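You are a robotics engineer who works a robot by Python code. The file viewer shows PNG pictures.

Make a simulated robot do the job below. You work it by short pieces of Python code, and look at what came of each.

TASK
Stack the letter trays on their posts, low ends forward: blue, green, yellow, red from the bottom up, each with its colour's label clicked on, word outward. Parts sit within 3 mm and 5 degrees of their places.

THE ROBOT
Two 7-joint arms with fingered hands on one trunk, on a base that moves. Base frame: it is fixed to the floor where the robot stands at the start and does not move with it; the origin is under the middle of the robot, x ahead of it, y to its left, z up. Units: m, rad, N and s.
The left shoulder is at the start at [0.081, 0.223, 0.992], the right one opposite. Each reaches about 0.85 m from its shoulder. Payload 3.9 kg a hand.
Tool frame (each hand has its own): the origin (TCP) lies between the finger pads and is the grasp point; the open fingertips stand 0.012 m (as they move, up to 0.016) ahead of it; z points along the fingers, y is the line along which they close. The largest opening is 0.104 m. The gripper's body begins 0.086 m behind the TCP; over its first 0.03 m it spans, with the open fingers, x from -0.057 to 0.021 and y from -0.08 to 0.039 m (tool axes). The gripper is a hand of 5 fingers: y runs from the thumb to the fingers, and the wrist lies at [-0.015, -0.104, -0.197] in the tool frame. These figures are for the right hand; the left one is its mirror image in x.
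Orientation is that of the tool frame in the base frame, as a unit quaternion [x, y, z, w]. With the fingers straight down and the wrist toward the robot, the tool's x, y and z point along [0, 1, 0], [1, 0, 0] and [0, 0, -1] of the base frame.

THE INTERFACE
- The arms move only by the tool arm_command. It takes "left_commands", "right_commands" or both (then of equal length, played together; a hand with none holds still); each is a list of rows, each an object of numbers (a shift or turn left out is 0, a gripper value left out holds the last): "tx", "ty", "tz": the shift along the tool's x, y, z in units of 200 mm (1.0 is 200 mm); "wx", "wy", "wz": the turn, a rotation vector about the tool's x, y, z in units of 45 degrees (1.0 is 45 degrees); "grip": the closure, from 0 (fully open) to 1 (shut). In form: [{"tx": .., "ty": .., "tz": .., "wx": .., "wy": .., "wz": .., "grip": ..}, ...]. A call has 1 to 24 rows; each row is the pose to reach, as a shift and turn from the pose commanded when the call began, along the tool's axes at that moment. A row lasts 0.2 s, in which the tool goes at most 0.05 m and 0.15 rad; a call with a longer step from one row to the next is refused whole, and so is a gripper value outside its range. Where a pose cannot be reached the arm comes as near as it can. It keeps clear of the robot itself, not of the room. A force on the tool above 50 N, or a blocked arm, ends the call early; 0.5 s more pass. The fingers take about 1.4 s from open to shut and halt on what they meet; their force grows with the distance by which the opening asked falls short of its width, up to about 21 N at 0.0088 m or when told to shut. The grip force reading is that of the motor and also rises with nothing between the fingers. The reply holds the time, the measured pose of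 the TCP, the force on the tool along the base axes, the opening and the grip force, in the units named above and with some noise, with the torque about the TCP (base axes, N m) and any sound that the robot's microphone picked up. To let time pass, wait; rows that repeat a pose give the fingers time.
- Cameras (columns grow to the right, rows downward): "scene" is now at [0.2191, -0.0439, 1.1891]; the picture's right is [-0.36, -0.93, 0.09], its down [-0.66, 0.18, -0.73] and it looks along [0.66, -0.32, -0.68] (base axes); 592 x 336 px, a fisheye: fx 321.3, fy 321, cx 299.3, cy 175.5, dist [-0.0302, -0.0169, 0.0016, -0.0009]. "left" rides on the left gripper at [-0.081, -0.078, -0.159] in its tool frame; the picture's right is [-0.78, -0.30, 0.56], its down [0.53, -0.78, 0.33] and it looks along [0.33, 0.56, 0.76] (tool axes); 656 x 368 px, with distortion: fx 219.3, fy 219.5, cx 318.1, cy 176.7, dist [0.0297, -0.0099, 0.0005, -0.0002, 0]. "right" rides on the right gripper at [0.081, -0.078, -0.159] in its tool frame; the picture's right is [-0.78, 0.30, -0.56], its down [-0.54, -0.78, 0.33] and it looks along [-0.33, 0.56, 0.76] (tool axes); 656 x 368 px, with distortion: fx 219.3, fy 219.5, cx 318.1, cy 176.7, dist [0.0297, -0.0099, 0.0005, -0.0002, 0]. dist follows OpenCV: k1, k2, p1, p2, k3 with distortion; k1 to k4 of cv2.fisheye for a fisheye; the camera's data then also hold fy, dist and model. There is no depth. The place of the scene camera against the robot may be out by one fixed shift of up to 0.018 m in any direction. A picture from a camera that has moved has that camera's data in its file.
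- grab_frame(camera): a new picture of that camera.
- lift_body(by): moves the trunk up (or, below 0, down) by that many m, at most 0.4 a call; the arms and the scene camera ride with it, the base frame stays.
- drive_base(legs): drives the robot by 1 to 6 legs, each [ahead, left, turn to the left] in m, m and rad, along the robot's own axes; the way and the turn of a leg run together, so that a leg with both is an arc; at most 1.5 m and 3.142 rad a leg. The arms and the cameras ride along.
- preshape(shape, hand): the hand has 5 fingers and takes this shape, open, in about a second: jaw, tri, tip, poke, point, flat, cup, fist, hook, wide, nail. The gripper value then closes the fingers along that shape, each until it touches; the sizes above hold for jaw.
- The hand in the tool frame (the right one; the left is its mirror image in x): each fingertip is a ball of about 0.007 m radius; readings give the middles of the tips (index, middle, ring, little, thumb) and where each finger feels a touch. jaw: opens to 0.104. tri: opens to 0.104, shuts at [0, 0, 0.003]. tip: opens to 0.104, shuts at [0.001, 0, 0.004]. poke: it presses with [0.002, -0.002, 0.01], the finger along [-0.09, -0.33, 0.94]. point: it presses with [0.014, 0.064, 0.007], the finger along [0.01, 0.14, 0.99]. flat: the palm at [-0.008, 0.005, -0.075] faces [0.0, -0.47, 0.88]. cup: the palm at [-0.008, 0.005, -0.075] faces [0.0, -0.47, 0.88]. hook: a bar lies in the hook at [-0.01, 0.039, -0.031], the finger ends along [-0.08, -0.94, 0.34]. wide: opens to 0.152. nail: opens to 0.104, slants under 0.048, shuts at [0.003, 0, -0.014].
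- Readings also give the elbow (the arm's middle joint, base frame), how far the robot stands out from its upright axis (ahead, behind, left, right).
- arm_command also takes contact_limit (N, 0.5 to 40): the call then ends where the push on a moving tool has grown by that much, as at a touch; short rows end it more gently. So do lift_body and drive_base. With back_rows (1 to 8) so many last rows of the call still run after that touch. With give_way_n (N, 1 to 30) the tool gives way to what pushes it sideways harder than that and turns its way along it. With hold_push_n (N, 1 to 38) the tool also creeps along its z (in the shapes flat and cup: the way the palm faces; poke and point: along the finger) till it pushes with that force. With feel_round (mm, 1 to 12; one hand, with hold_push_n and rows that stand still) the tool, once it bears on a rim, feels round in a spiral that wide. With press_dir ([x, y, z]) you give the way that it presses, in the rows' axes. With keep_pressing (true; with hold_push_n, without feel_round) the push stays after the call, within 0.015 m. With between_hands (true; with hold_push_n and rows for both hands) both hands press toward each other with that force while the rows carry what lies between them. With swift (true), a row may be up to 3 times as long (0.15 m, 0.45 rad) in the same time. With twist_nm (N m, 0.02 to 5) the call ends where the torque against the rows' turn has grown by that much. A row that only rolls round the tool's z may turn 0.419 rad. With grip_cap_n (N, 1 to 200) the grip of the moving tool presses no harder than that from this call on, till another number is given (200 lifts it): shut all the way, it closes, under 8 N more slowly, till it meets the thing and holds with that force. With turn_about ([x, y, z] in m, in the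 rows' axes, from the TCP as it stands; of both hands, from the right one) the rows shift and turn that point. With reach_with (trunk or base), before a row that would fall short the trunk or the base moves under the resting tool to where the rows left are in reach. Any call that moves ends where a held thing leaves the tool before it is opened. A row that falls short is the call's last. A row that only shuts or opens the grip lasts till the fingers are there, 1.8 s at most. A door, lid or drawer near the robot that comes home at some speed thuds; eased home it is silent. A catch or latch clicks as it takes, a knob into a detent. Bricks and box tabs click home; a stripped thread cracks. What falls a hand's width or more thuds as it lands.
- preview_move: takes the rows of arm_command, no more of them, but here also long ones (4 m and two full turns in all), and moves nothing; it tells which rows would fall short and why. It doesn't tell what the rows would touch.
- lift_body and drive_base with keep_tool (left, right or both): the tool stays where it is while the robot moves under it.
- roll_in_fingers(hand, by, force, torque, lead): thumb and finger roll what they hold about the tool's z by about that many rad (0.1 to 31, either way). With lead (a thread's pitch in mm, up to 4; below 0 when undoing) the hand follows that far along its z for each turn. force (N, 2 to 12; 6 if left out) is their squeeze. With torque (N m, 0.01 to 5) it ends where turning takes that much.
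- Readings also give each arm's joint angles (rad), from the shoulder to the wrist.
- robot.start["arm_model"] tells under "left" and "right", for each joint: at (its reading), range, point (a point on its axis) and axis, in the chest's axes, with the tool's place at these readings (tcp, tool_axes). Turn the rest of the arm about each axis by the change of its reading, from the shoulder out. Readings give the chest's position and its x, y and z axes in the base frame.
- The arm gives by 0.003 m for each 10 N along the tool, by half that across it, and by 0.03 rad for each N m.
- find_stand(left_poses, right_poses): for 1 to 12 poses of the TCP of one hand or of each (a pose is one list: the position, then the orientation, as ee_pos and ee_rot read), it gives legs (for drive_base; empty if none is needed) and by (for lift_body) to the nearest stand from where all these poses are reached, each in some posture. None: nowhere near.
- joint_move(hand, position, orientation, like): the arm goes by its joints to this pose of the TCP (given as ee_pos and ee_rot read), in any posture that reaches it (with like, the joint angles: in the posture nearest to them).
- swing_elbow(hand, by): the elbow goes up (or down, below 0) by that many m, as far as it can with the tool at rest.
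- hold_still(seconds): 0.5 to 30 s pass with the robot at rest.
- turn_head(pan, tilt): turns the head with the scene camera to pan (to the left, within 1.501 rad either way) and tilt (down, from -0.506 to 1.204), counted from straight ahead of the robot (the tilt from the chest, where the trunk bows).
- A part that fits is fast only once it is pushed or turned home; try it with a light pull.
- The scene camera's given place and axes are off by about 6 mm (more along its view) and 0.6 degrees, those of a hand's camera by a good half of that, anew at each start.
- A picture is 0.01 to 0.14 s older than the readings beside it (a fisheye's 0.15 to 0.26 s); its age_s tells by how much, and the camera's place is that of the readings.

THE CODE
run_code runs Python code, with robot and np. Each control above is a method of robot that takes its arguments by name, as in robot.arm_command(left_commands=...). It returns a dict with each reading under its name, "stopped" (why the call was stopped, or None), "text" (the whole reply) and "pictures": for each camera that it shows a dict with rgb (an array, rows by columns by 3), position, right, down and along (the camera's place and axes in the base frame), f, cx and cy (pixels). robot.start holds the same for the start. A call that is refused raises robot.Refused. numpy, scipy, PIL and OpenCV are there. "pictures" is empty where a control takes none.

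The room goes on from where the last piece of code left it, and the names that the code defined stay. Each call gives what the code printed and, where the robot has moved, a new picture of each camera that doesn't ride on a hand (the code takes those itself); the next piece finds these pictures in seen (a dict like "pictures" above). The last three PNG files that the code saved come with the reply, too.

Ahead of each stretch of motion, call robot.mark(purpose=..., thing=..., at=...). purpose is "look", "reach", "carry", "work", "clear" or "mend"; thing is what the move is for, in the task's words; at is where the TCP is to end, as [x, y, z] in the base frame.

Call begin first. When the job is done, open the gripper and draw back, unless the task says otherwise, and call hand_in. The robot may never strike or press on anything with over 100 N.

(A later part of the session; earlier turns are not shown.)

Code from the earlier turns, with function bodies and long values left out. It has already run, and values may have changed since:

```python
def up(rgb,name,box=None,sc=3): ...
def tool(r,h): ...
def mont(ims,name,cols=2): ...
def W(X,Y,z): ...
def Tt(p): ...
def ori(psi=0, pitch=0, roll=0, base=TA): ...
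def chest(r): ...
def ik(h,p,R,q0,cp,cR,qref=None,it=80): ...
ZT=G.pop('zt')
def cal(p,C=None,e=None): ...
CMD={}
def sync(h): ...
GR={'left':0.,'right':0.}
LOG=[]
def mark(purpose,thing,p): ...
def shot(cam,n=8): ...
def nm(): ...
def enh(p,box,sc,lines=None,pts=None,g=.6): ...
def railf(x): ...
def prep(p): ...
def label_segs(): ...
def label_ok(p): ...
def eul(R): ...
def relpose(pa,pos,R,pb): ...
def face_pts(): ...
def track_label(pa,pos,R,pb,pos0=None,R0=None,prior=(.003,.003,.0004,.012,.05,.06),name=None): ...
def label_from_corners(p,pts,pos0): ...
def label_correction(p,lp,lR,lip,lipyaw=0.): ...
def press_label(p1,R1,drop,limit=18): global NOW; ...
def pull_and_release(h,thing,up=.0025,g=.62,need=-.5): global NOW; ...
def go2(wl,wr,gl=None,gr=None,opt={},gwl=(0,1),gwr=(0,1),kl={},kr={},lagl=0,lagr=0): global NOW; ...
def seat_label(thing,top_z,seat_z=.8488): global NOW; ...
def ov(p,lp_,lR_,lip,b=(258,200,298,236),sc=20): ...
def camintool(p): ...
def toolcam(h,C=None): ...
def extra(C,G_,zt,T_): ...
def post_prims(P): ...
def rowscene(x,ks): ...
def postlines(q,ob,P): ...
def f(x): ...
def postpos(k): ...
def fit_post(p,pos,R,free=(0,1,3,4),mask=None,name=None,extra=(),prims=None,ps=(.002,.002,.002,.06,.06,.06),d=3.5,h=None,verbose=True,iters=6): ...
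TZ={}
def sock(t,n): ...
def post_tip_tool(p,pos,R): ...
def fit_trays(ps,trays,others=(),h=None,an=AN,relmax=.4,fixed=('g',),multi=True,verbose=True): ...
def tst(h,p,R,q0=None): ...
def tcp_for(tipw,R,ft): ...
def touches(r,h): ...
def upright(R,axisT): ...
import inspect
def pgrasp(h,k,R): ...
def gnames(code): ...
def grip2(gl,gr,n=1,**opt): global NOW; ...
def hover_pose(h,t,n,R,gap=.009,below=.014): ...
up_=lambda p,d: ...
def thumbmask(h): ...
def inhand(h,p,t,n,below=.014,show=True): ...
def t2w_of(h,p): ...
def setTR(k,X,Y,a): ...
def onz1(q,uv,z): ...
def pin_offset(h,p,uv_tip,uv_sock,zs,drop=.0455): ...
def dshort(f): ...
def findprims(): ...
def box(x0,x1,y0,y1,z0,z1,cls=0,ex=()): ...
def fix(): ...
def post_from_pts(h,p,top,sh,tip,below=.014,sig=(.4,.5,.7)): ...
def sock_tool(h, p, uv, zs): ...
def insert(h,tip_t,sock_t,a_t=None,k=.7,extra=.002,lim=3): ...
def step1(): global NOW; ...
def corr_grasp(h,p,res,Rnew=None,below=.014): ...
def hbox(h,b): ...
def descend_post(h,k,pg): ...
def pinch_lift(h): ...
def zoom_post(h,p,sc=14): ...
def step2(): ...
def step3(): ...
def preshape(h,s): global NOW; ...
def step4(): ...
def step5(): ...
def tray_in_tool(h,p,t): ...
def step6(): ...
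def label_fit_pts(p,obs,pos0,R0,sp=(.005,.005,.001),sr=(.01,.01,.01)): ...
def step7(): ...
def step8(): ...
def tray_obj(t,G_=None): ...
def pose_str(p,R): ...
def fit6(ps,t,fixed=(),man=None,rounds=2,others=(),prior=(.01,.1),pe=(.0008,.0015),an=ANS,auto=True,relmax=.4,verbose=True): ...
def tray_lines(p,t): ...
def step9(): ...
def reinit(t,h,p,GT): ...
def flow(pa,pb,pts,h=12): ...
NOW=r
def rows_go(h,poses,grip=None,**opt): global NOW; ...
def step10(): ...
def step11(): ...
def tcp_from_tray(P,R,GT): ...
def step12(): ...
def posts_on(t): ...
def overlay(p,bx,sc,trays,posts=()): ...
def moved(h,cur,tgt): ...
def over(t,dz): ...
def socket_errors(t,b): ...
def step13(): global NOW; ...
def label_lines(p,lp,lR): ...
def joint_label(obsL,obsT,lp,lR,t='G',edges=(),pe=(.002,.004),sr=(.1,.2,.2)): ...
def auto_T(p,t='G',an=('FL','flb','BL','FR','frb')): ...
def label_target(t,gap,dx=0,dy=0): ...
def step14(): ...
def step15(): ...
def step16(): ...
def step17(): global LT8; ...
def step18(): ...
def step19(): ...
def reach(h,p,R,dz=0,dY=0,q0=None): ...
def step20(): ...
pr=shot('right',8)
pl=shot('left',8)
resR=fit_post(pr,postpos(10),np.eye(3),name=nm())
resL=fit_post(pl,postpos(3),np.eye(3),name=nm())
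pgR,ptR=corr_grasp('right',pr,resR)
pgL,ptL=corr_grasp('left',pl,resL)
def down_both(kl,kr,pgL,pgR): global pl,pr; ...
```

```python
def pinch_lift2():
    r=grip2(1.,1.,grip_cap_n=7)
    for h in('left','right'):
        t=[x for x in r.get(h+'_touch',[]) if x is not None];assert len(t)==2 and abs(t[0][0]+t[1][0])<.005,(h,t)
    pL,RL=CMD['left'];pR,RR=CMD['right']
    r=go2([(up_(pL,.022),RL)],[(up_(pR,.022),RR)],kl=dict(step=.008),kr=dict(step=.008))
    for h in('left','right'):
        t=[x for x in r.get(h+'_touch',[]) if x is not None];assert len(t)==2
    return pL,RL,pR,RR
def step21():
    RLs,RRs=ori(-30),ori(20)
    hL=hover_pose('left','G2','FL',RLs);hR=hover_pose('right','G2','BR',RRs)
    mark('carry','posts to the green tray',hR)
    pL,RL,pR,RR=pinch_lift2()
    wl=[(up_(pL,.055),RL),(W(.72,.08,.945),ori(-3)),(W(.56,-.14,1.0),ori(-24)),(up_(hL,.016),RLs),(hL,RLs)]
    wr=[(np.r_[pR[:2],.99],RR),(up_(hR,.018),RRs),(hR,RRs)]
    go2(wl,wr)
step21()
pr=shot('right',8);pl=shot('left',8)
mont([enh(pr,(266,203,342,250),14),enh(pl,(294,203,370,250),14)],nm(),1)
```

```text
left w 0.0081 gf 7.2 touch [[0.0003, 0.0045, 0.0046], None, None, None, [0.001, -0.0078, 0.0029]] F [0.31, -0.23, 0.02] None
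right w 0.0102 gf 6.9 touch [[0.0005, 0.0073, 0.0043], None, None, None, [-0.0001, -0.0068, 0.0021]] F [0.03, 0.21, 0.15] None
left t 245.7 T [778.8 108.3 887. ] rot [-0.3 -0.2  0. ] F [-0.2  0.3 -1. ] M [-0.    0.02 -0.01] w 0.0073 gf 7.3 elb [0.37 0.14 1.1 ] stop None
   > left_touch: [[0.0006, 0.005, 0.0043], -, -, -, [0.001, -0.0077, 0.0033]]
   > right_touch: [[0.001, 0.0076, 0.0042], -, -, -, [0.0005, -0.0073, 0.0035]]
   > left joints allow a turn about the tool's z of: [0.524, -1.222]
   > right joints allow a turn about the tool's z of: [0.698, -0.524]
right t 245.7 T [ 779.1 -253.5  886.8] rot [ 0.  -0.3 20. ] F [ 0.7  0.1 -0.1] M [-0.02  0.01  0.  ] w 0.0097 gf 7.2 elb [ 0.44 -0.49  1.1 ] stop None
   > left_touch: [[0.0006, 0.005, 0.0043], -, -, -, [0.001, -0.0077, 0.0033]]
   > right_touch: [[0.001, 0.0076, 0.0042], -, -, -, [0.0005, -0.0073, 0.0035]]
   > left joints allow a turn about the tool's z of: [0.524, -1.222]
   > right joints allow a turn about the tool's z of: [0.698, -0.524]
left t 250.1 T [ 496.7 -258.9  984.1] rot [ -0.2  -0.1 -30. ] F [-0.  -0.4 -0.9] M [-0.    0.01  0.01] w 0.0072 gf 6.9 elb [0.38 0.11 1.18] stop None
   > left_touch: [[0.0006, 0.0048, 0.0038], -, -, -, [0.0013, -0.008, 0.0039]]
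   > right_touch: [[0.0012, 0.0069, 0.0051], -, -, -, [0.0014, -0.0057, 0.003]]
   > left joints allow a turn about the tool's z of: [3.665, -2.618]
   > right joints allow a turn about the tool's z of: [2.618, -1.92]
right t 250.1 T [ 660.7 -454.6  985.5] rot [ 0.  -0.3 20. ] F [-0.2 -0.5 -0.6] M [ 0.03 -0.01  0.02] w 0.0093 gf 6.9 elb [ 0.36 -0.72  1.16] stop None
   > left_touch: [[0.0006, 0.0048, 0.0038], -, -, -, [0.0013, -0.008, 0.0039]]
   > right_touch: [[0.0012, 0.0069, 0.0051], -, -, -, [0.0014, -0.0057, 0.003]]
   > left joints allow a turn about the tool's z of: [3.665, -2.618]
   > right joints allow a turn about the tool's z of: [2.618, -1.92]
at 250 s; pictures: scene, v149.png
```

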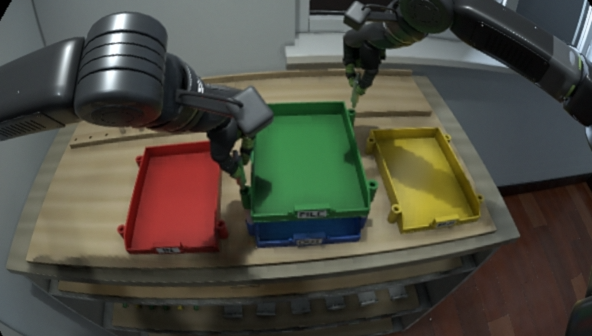

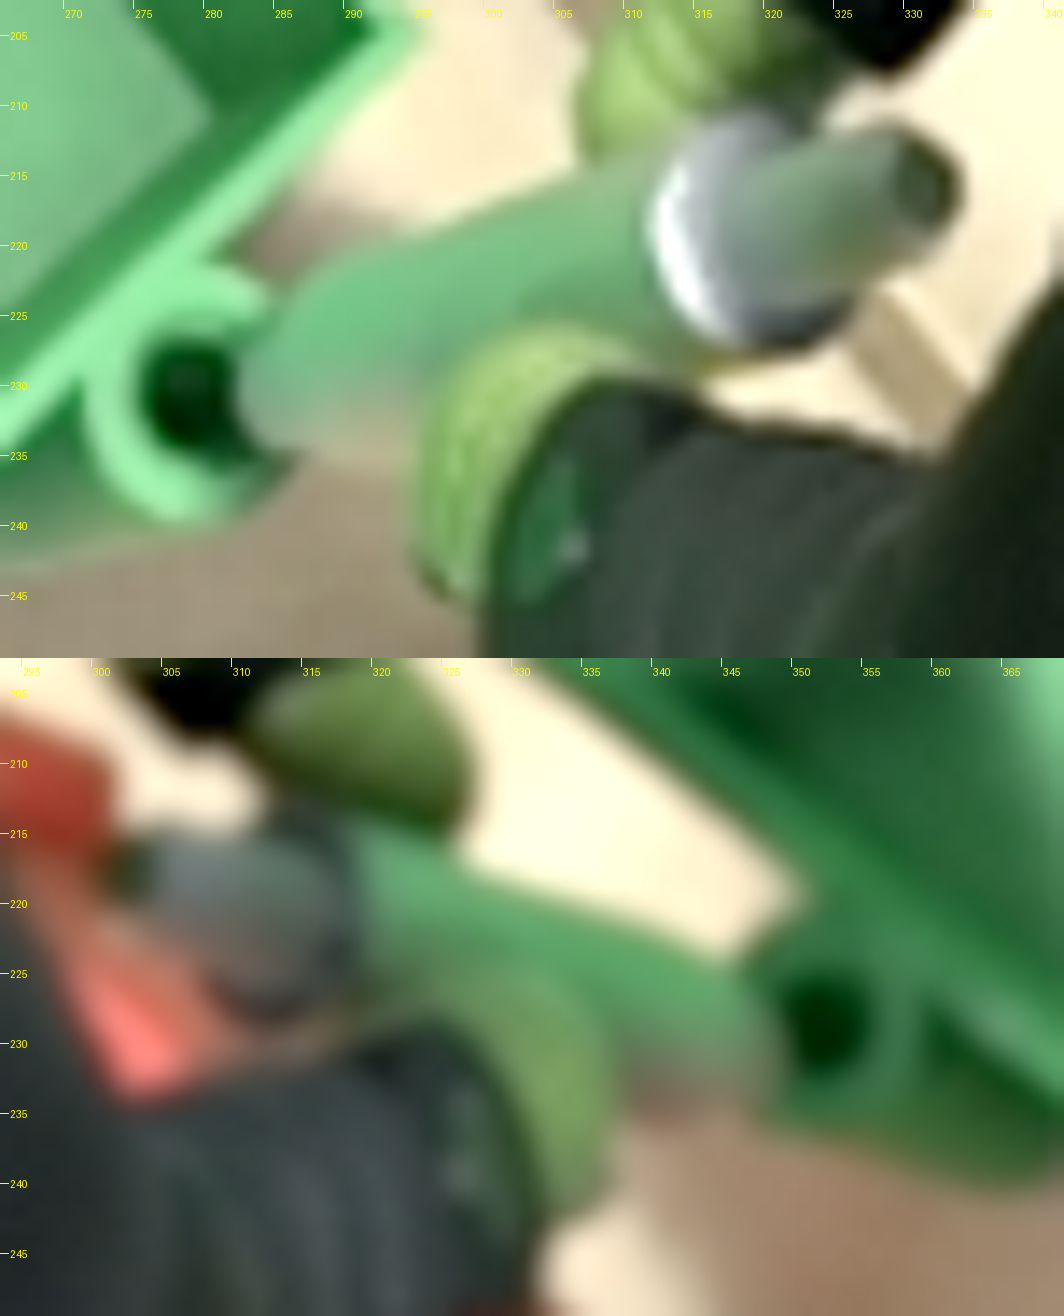

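```python
ZS2=.894+.0331
tR,aR=post_from_pts('right',pr,(331.3,215.8),(319.8,219),(285.2,231));tL,aL=post_from_pts('left',pl,(302.5,217.8),(312.5,220.7),(347,231))
sR=sock_tool('right',pr,(279,230.5),ZS2);sL=sock_tool('left',pl,(352.3,228.3),ZS2)
for h_,s_,t_ in(('right',sR,tR),('left',sL,tL)): print(h_,'shift table',(Tt(tool(NOW,h_)[1]@(s_-t_))*1000).round(1))
mark('carry','post into the green back-right socket',up_(CMD['right'][0],-.024))
r=insert('right',tR,sR,aR,extra=.003)
mark('carry','post into the green front-left socket',up_(CMD['left'][0],-.024))
r=insert('left',tL,sL,aL,extra=.003)
pr=shot('right',6);pl=shot('left',6)
mont([enh(pr,(265,195,345,255),8),enh(pl,(291,195,371,255),8)],nm(),2)
```

```text
right tool: shoulder [  0.5   0.2 -10.7] tip [ 1.2 -0.1 48.8] lean [ 0.7 -0.3] res [-0.8 -0.5  0.8  0.1 -0.6 -0.7  1.3  0.9  0.6  0.2 -0.1]
left tool: shoulder [  1.7  -2.  -11. ] tip [ 0.7 -1.6 48.5] lean [-1.   0.4] res [-0.1 -0.3  0.6 -0.1  0.2 -0.5 -1.1  0.6  0.7 -0.3  0.1]
right shift table [-0.3  2.2 -9.3]
left shift table [ 1.  -3.9 -9.1]
right t 252.0 T [ 661.7 -452.3  961.5] rot [-0.5 -0.  20.1] F [-0.1 -0.4  2.5] M [ 0.02  0.   -0.03] w 0.0093 gf 6.8 elb [ 0.36 -0.72  1.15] stop None
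   > left_touch: [[0.0008, 0.0046, 0.0044], -, -, -, [0.0013, -0.0078, 0.0028]]
   > right_touch: [[0.0012, 0.0069, 0.0036], -, -, -, [0.0014, -0.0062, 0.0033]]
   > right joints allow a turn about the tool's z of: [2.618, -1.92]
sank below socket top by 14.2 mm [[0.0012, 0.0069, 0.0036], None, None, None, [0.0014, -0.0062, 0.0033]]
left t 254.1 T [ 498.1 -263.5  964.8] rot [  0.6   0.2 -29.9] F [ 0.  -0.2  1.1] M [ 0.02 -0.03 -0.01] w 0.0077 gf 7.5 elb [0.39 0.1  1.18] stop stopped in row 8 (left hand): the force on the tool changed by as much as was asked; the commanded pose now lies on the row's line, as far along as the tool got
   > left_touch: [[-0.0003, 0.0048, 0.0044], -, -, -, [0.0013, -0.0078, 0.0027]]
   > right_touch: [[0.0009, 0.0074, 0.0036], -, -, -, [0.0007, -0.0061, 0.0027]]
   > left joints allow a turn about the tool's z of: [3.665, -2.618]
   > stopped in row 8 (left hand): the force on the tool changed by as much as was asked; the commanded pose now lies on the row's line, as far along as the tool got
sank below socket top by 11.2 mm [[-0.0003, 0.0048, 0.0044], None, None, None, [0.0013, -0.0078, 0.0027]]
at 254 s; pictures: scene, v150.png
```

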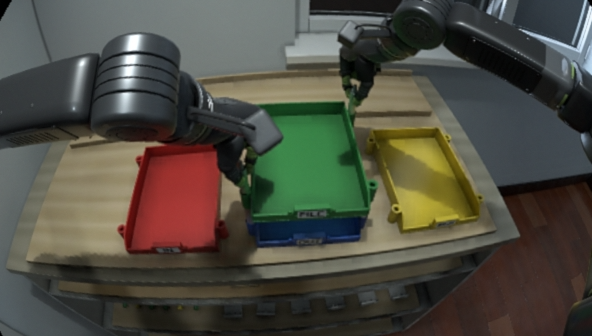

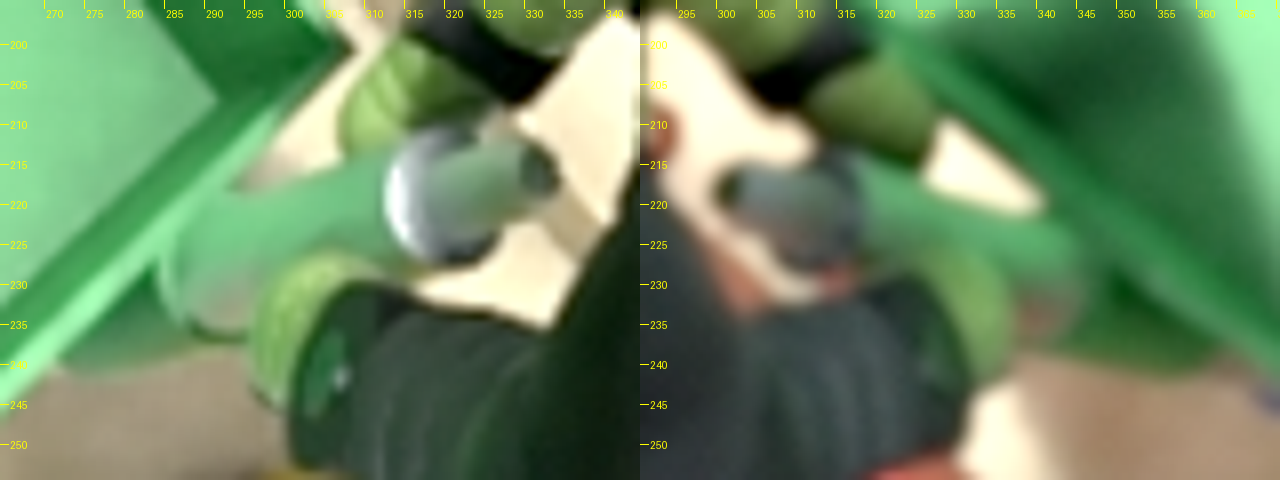

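```python
def step22():
    mark('clear','posts in the green tray',up_(CMD['right'][0],.05))
    grip2(.70,.70);sync('left')
    pL,RL=CMD['left'];pR,RR=CMD['right']
    hR=pgrasp('right',9,ori(17))+np.array([0,0,.04]);hL=pgrasp('left',4,ori(-5))+np.array([0,0,.04])
    mark('reach','next two posts in the rack',hR)
    wl=[(np.r_[pL[:2],1.015],RL),(W(.68,-.05,1.0),ori(-15)),(up_(hL,.04)+W(-.005,-.01,0),ori(-5)),(hL,ori(-5))]
    wr=[(np.r_[pR[:2],1.015],RR),(W(.75,-.28,1.005),ori(18)),(np.r_[hR[:2],.97],ori(17)),(hR,ori(17))]
    go2(wl,wr)
step22()
pr=shot('right',8);pl=shot('left',8)
resR=fit_post(pr,postpos(9),np.eye(3));resL=fit_post(pl,postpos(4),np.eye(3))
pgR,ptR=corr_grasp('right',pr,resR);pgL,ptL=corr_grasp('left',pl,resL);print(ptR*1000,ptL*1000)
if max(np.abs(ptR[:2]).max(),np.abs(ptL[:2]).max())<.006: a_,b_=down_both(4,9,pgL,pgR)
```

```text
left w 0.0331 gf 0.1 touch None F [-0.07, 0.0, 0.0] None
right w 0.0284 gf 0.0 touch None F [0.19, -0.2, 0.32] None
left t 260.5 T [779.2  56.8 903.8] rot [ 0.4 -0.1 -5. ] F [-0.7  0.3  0.1] M [-0.01  0.01  0.01] w 0.0331 gf 0.0 elb [0.38 0.14 1.11] stop None
   > left joints allow a turn about the tool's z of: [0.698, -1.396]
   > right joints allow a turn about the tool's z of: [0.349, -0.349]
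right t 260.5 T [ 780.6 -206.5  903.3] rot [ 0.2 -0.3 17.4] F [-0.5  0.1  0.1] M [ 0.03 -0.03  0.01] w 0.0284 gf 0.0 elb [ 0.44 -0.43  1.11] stop None
   > left joints allow a turn about the tool's z of: [0.698, -1.396]
   > right joints allow a turn about the tool's z of: [0.349, -0.349]
post shoulder [ 778.6 -201.9  874. ] tip [ 775.5 -200.2  814.6] lean [ 3.  -1.6] sd [ 0.2  0.2 10.4 11.3]
post shoulder [779.1  56.2 874. ] tip [781.3  53.6 814.6] lean [-2.2  2.5] sd [ 0.4  0.3 18.1 19.8]
[ 2.9299  0.0302 44.9756] [-0.1276 -0.2685 43.7919]
left t 263.0 T [780.7  55.4 864.1] rot [ 0.3 -0.1 -5. ] F [-0.5  0.4 -0.3] M [-0.03 -0.02 -0.02] w 0.0331 gf 0.0 elb [0.38 0.14 1.09] stop None
   > left joints allow a turn about the tool's z of: [0.524, -1.396]
   > right joints allow a turn about the tool's z of: [0.349, -0.175]
right t 263.0 T [ 778.6 -202.   863.3] rot [ 0.2  0.  17.2] F [ 0.6 -0.4  0.3] M [-0.02 -0.02 -0.03] w 0.0284 gf 0.2 elb [ 0.43 -0.42  1.09] stop None
   > left joints allow a turn about the tool's z of: [0.524, -1.396]
   > right joints allow a turn about the tool's z of: [0.349, -0.175]
post shoulder [ 778.4 -201.5  874. ] tip [ 774.2 -199.1  814.7] lean [ 4.  -2.3] sd [ 0.2  0.2 16.  19.8]
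post shoulder [778.7  56.2 874. ] tip [777.1  53.9 814.6] lean [1.5 2.2] sd [ 0.3  0.3 10.7 11.9]
R [-0.8062 -0.7687  3.5409] L [ 1.4457 -0.726   4.5306]
at 263 s; pictures: scene, v151.png
```

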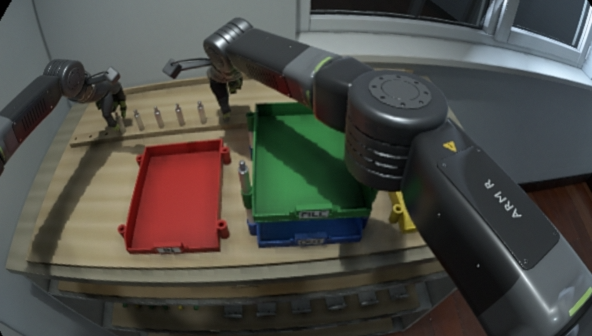

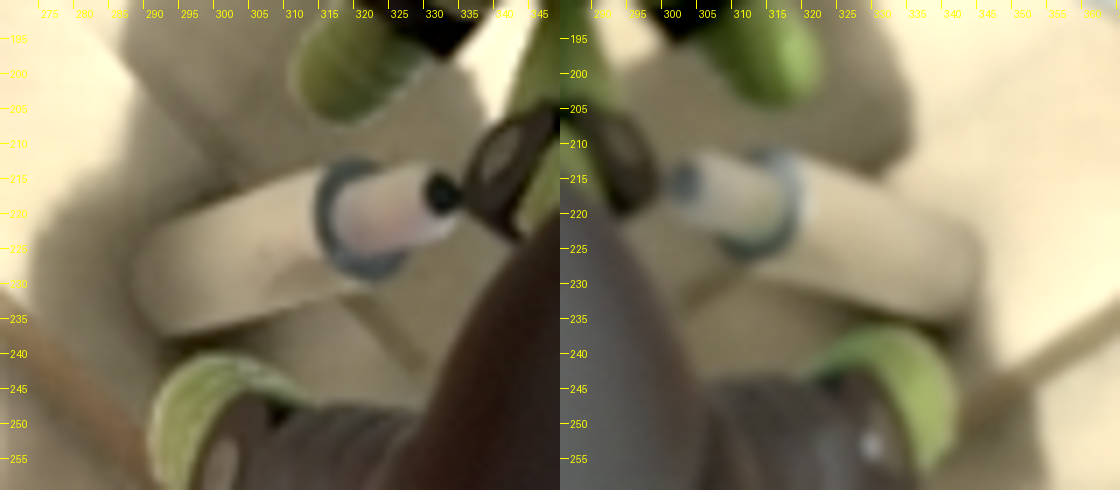

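```python
def step23():
    RLs,RRs=ori(-30),ori(20)
    hL=hover_pose('left','G2','BL',RLs);hR=hover_pose('right','G2','FR',RRs)
    mark('carry','posts to the green tray',hR)
    pL,RL,pR,RR=pinch_lift2()
    wl=[(up_(pL,.06),RL),(W(.73,.03,.955),ori(-8)),(W(.68,-.15,1.0),ori(-24)),(up_(hL,.016),RLs),(hL,RLs)]
    wr=[(np.r_[pR[:2],.995]+W(-.01,-.005,0),RR),(up_(hR,.018),RRs),(hR,RRs)]
    go2(wl,wr,lagl=3)
step23()
pr=shot('right',8);pl=shot('left',8)
mont([enh(pr,(266,203,342,250),13),enh(pl,(294,203,370,250),13)],nm(),1)
```

```text
left w 0.0109 gf 6.9 touch [[0.0017, 0.0091, 0.0029], None, None, None, [0.0014, -0.0048, 0.0039]] F [-0.01, -0.02, 0.01] None
right w 0.0077 gf 7.2 touch [[0.0002, 0.0055, 0.0042], None, None, None, [0.0, -0.0077, 0.0029]] F [0.2, 0.35, 0.31] None
left t 266.6 T [781.   55.7 886.4] rot [ 0.4 -0.1 -5. ] F [-0.3 -0.   0.5] M [ 0.   -0.01 -0.03] w 0.0109 gf 7.0 elb [0.38 0.14 1.1 ] stop stopped in row 5 (right hand): the held thing left the tool; the commanded pose is now the measured one
   > left_touch: [[0.0005, 0.0078, 0.0034], -, -, -, [0.001, -0.005, 0.0029]]
   > left joints allow a turn about the tool's z of: [0.524, -1.396]
   > right joints allow a turn about the tool's z of: [0.349, -0.349]
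   > stopped in row 5 (right hand): the held thing left the tool; the commanded pose is now the measured one
right t 266.6 T [ 778.6 -203.3  886.6] rot [ 0.2  0.  17.2] F [ 0.5 -0.5  0.4] M [-0.    0.01  0.01] w 0.0001 gf 3.0 elb [ 0.43 -0.43  1.1 ] stop stopped in row 5 (right hand): the held thing left the tool; the commanded pose is now the measured one
   > left_touch: [[0.0005, 0.0078, 0.0034], -, -, -, [0.001, -0.005, 0.0029]]
   > left joints allow a turn about the tool's z of: [0.524, -1.396]
   > right joints allow a turn about the tool's z of: [0.349, -0.349]
   > stopped in row 5 (right hand): the held thing left the tool; the commanded pose is now the measured one
Traceback (most recent call last):
  File "code160", line 10, in <module>
    step23()
    ~~~~~~^^
  File "code160", line 6, in step23
    pL,RL,pR,RR=pinch_lift2()
                ~~~~~~~~~~~^^
  File "code157", line 9, in pinch_lift2
    t=[x for x in r.get(h+'_touch',[]) if x is not None];assert len(t)==2
                                                                ^^^^^^^^^
AssertionError
at 267 s; pictures: scene
```

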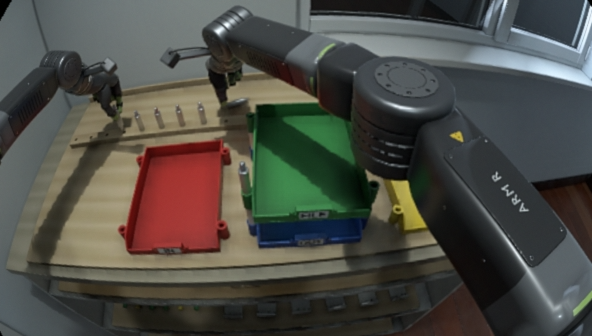

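```python
print(NOW['text'][-600:]);print(NOW['right_fingertips'])
pr=shot('right',8);ps=shot('scene',6);pl=shot('left',6)
up(pr['rgb'],nm(),sc=2);enh(ps,(190,70,290,140),9).save(nm());up(pl['rgb'],nm(),sc=2)
```

```text
499, 1.344, -0.929, 0.494]
right_elbow: [0.3685, -0.4836, 1.0997]
left joints allow a turn about the tool's z of: [0.524, -1.396]
right joints allow a turn about the tool's z of: [0.349, -0.349]
trunk travel left (down, up): [-0.225, 0.166]
robot x, y, heading: [0.0382, -0.2938, -0.141]
stands out: [0.748, 0.403, 0.488, 0.285]
chest position: [0.0378, -0.2916, 1.1097]
chest axes: [[0.9844, -0.1429, -0.1026], [0.1435, 0.9897, -0.002], [0.1018, -0.0128, 0.9947]]
head pan, tilt: [-0.101, 0.759]
stopped in row 5 (right hand): the held thing left the tool; the commanded pose is now the measured one
[[0.0009, 0.0049, 0.0052], [-0.0089, -0.0038, -0.0485], [-0.0246, -0.0062, -0.0557], [-0.0358, -0.0093, -0.062], [-0.0003, -0.0078, 0.004]]
at 268 s; pictures: v152.png, v153.png, v154.png
```

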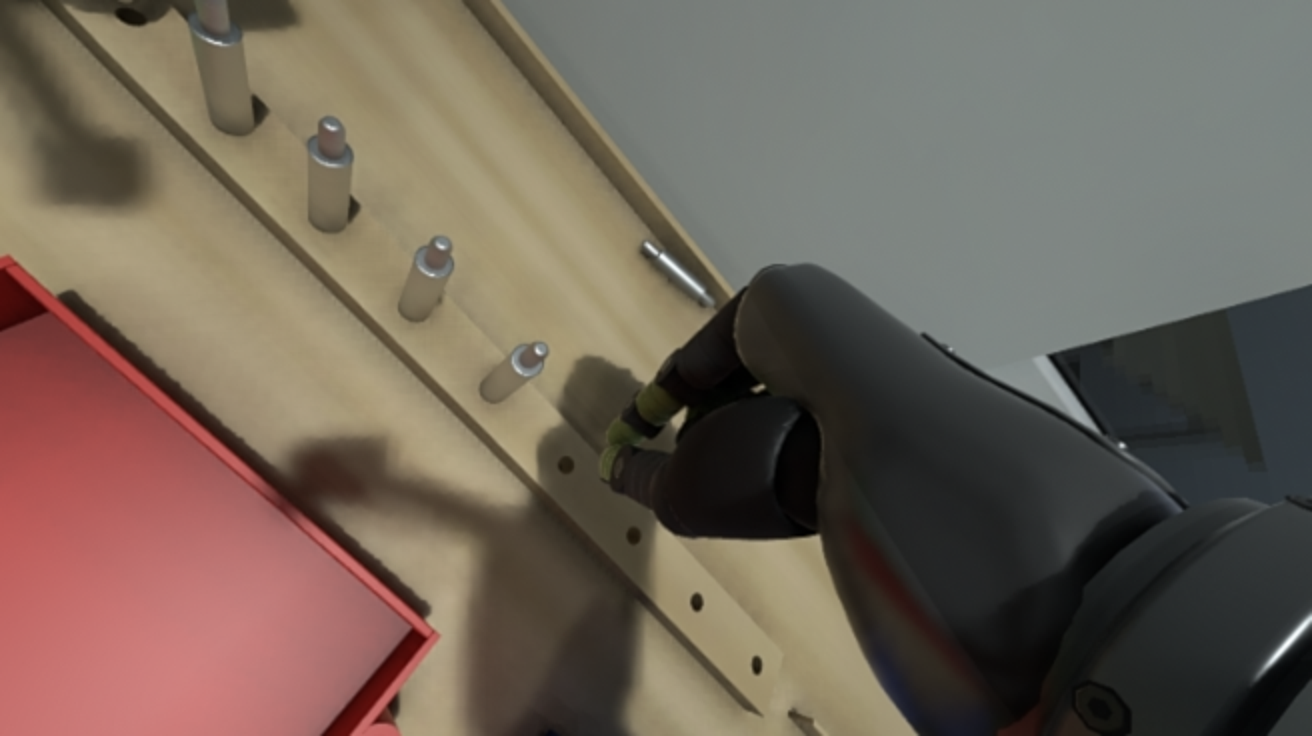

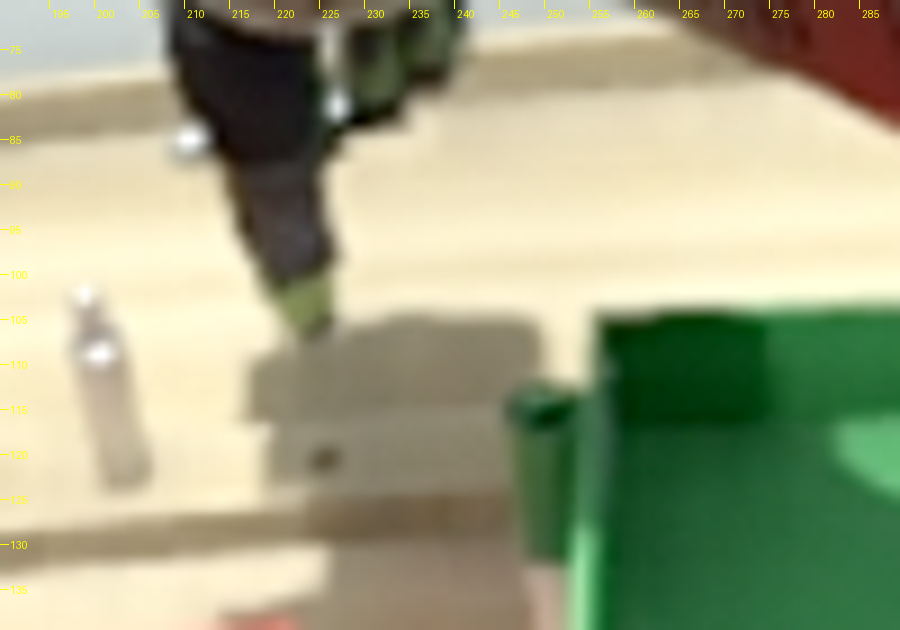

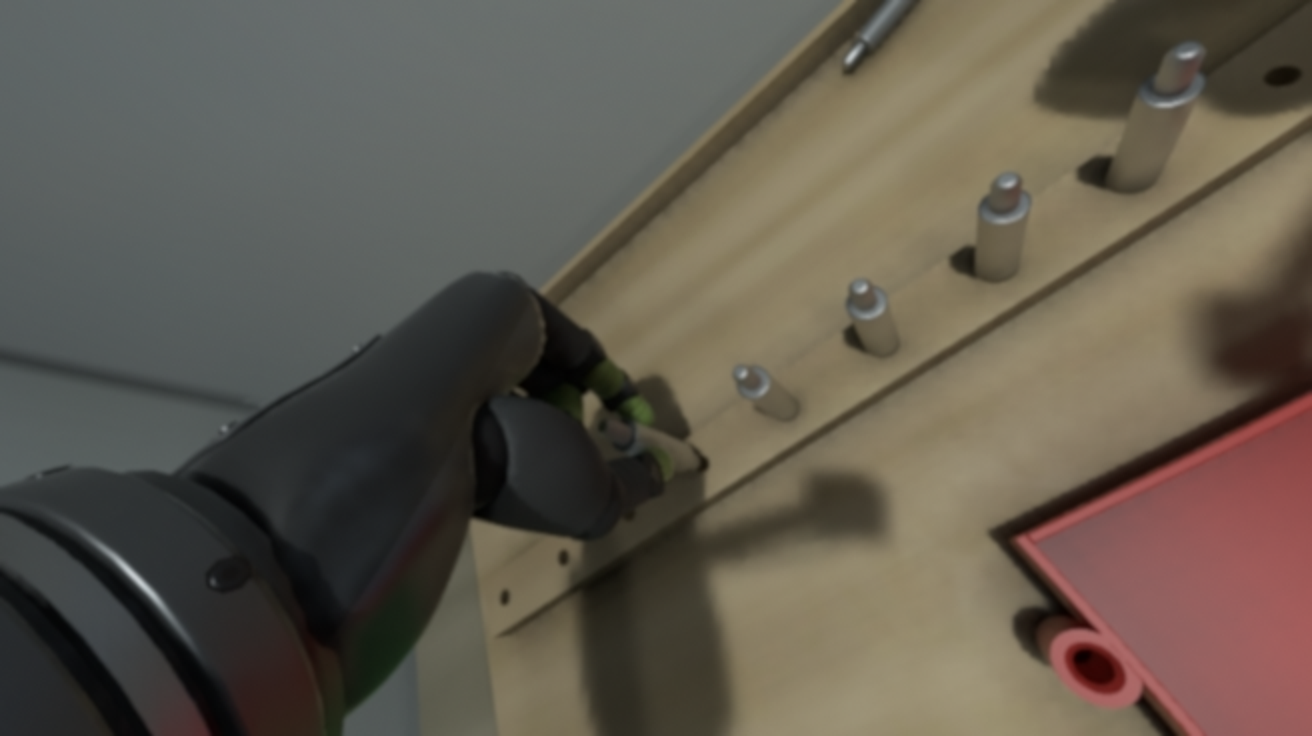

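```python
FALL=dict(pr=pr,pl=pl,ps=ps)
e1=onz1(cal(pr),(321.5,122),ZT+.007);e2=onz1(cal(pr),(356,152),ZT+.007);print(Tt(e1),Tt(e2),np.linalg.norm(e1-e2),Tt(onz1(cal(pl),(423.5,34.5),ZT+.007)))
def step24():
    sync('left');sync('right')
    RLs=ori(-30);hL=hover_pose('left','G2','BL',RLs)
    mark('carry','post to the green tray',hL)
    pL,RL=CMD['left'];pR,RR=CMD['right']
    wl=[(up_(pL,.038),RL),(W(.73,.03,.955),ori(-8)),(W(.68,-.15,1.0),ori(-24)),(up_(hL,.016),RLs),(hL,RLs)]
    wr=[(np.r_[pR[:2],.99]+W(-.01,-.005,0),RR),(W(.62,-.36,1.035),ori(20)),(W(.51,-.54,1.04),ori(25))]
    go2(wl,wr,lagl=3)
step24()
pl=shot('left',8);zoom_post('left',pl,13)
```

```text
[ 0.9426 -0.1454  0.8212] [ 0.96   -0.2147  0.8212] 0.07152438046040059 [ 0.935  -0.14    0.8212]
left t 273.1 T [ 663.7 -265.8  984.1] rot [  0.    0.  -29.9] F [-0.7  0.6  0.1] M [-0.    0.03 -0.01] w 0.0109 gf 7.1 elb [0.42 0.06 1.16] stop None
   > left_touch: [[0.0007, 0.0078, 0.0024], -, -, -, [0.0007, -0.0044, 0.0029]]
   > left joints allow a turn about the tool's z of: [1.571, -2.094]
   > right joints allow a turn about the tool's z of: [2.793, -3.142]
right t 273.1 T [ 510.7 -538.  1040.1] rot [ 0.  -0.5 24.8] F [ 0.3  0.  -0.5] M [-0.01 -0.02  0.03] w 0.0001 gf 6.6 elb [ 0.23 -0.81  1.15] stop None
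   > left_touch: [[0.0007, 0.0078, 0.0024], -, -, -, [0.0007, -0.0044, 0.0029]]
   > left joints allow a turn about the tool's z of: [1.571, -2.094]
   > right joints allow a turn about the tool's z of: [2.793, -3.142]
at 274 s; pictures: scene, v155.png
```

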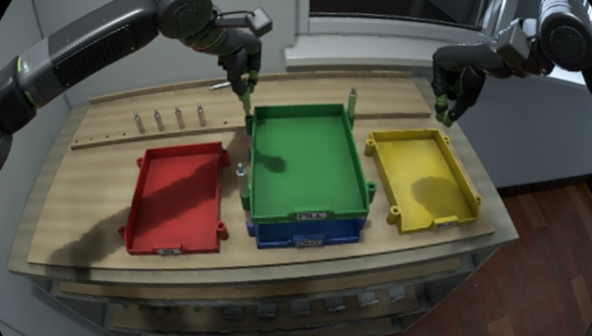

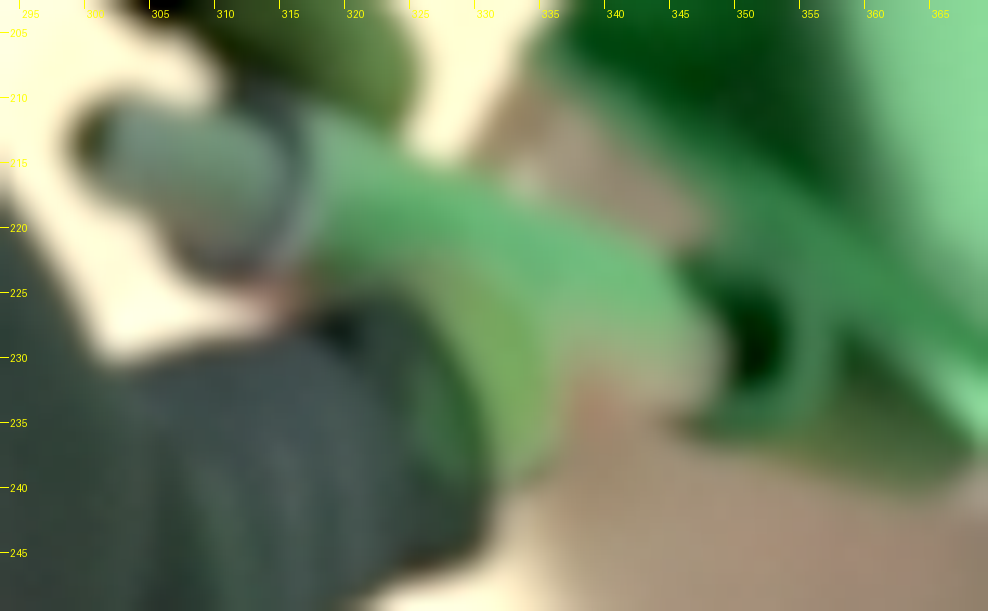

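```python
tL,aL=post_from_pts('left',pl,(300.7,213.3),(310.8,216.8),(346.7,230));sL=sock_tool('left',pl,(351,228.5),ZS2)
print('shift table',(Tt(tool(NOW,'left')[1]@(sL-tL))*1000).round(1))
mark('carry','post into the green back-left socket',up_(CMD['left'][0],-.024))
r=insert('left',tL,sL,aL,extra=.003)
pl=shot('left',6);ps=shot('scene',8)
mont([enh(pl,(291,195,371,255),7),enh(ps,(195,70,255,105),12)],nm(),2)
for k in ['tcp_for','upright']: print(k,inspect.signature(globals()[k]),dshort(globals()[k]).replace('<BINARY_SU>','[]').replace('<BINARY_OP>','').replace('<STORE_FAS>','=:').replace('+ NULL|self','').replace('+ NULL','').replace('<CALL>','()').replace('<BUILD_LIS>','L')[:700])
for r_ in LOG:
    if 75<r_['clock']<116:
        p_,R_=tool(r_,'right');print(r_['clock'],r_['right_shape'],(Tt(p_)*1000).round(0),'z',Tt(R_[:,2]).round(2),'y',Tt(R_[:,1]).round(2),r_['right_width'],r_['right_gripper_force'],(r_['stopped'] or '')[:50])
```

```text
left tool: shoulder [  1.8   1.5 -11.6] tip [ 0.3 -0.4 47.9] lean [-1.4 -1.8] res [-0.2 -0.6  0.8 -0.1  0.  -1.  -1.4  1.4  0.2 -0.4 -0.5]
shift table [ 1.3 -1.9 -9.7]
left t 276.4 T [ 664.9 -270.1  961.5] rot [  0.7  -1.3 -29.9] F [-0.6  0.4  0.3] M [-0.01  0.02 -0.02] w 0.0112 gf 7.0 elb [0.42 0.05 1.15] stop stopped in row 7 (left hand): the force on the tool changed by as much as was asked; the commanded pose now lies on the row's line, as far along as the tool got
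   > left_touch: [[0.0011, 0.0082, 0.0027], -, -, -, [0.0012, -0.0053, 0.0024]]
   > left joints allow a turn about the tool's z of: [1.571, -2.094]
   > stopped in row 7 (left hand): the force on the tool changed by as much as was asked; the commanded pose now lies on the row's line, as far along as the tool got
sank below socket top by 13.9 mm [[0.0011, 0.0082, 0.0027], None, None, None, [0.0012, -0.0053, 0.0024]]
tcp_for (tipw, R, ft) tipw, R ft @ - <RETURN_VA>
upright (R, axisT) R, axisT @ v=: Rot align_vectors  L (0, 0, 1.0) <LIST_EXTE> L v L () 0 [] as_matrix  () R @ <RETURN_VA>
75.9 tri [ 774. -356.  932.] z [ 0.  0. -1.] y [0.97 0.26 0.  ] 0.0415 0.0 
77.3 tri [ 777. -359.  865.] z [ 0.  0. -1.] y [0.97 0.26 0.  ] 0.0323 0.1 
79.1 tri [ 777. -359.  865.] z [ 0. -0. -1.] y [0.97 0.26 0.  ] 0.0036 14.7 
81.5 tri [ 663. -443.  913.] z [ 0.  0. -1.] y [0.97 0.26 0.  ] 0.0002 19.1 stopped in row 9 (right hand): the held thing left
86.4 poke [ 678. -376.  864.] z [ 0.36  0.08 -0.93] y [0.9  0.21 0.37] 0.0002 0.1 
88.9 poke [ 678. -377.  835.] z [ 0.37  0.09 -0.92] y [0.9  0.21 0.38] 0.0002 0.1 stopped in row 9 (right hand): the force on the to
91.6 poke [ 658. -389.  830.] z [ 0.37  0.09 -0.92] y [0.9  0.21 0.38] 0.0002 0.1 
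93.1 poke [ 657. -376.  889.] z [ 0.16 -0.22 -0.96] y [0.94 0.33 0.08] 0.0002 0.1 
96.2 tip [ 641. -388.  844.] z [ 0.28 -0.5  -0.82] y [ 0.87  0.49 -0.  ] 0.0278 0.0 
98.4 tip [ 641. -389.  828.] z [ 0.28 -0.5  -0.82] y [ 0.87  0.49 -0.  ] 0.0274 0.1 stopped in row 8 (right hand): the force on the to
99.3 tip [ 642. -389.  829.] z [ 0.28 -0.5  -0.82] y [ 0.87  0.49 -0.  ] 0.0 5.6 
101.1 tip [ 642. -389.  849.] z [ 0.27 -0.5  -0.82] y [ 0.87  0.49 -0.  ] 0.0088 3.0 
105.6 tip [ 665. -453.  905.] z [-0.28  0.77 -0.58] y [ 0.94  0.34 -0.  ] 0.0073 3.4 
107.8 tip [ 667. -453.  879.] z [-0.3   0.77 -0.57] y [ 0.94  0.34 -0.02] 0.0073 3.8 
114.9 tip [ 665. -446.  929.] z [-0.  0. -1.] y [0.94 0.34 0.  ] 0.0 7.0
at 278 s; pictures: scene, v156.png
```

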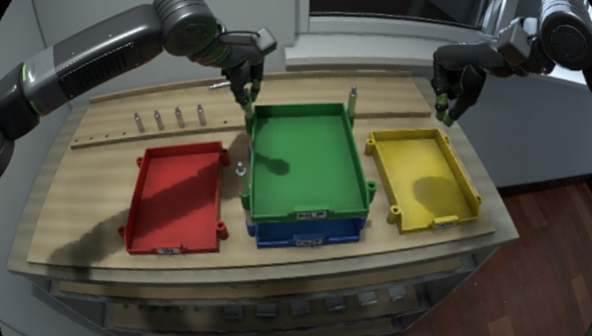

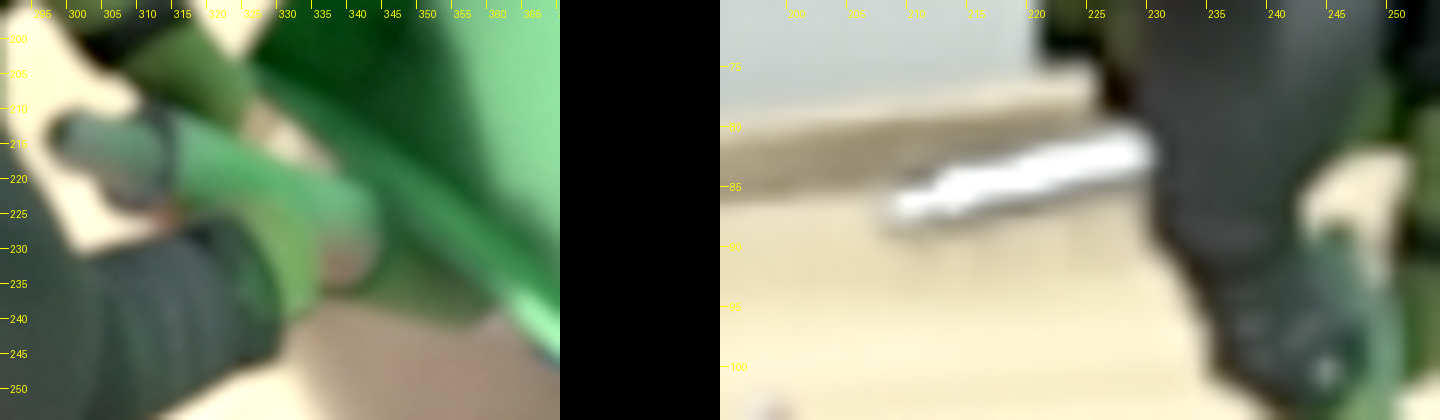

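```python
import time
pa_=shot('scene',8);time.sleep(3);pb_=shot('scene',8);pl=shot('left',8)
mont([enh(pa_,(195,70,245,100),14,g=1.0),enh(pb_,(195,70,245,100),14,g=1.0)],nm(),2)
up(pl['rgb'],nm(),sc=2)
enh(FALL['pr'],(270,60,385,175),9).save(nm())
```

```text
at 282 s; pictures: v157.png, v158.png, v159.png
```

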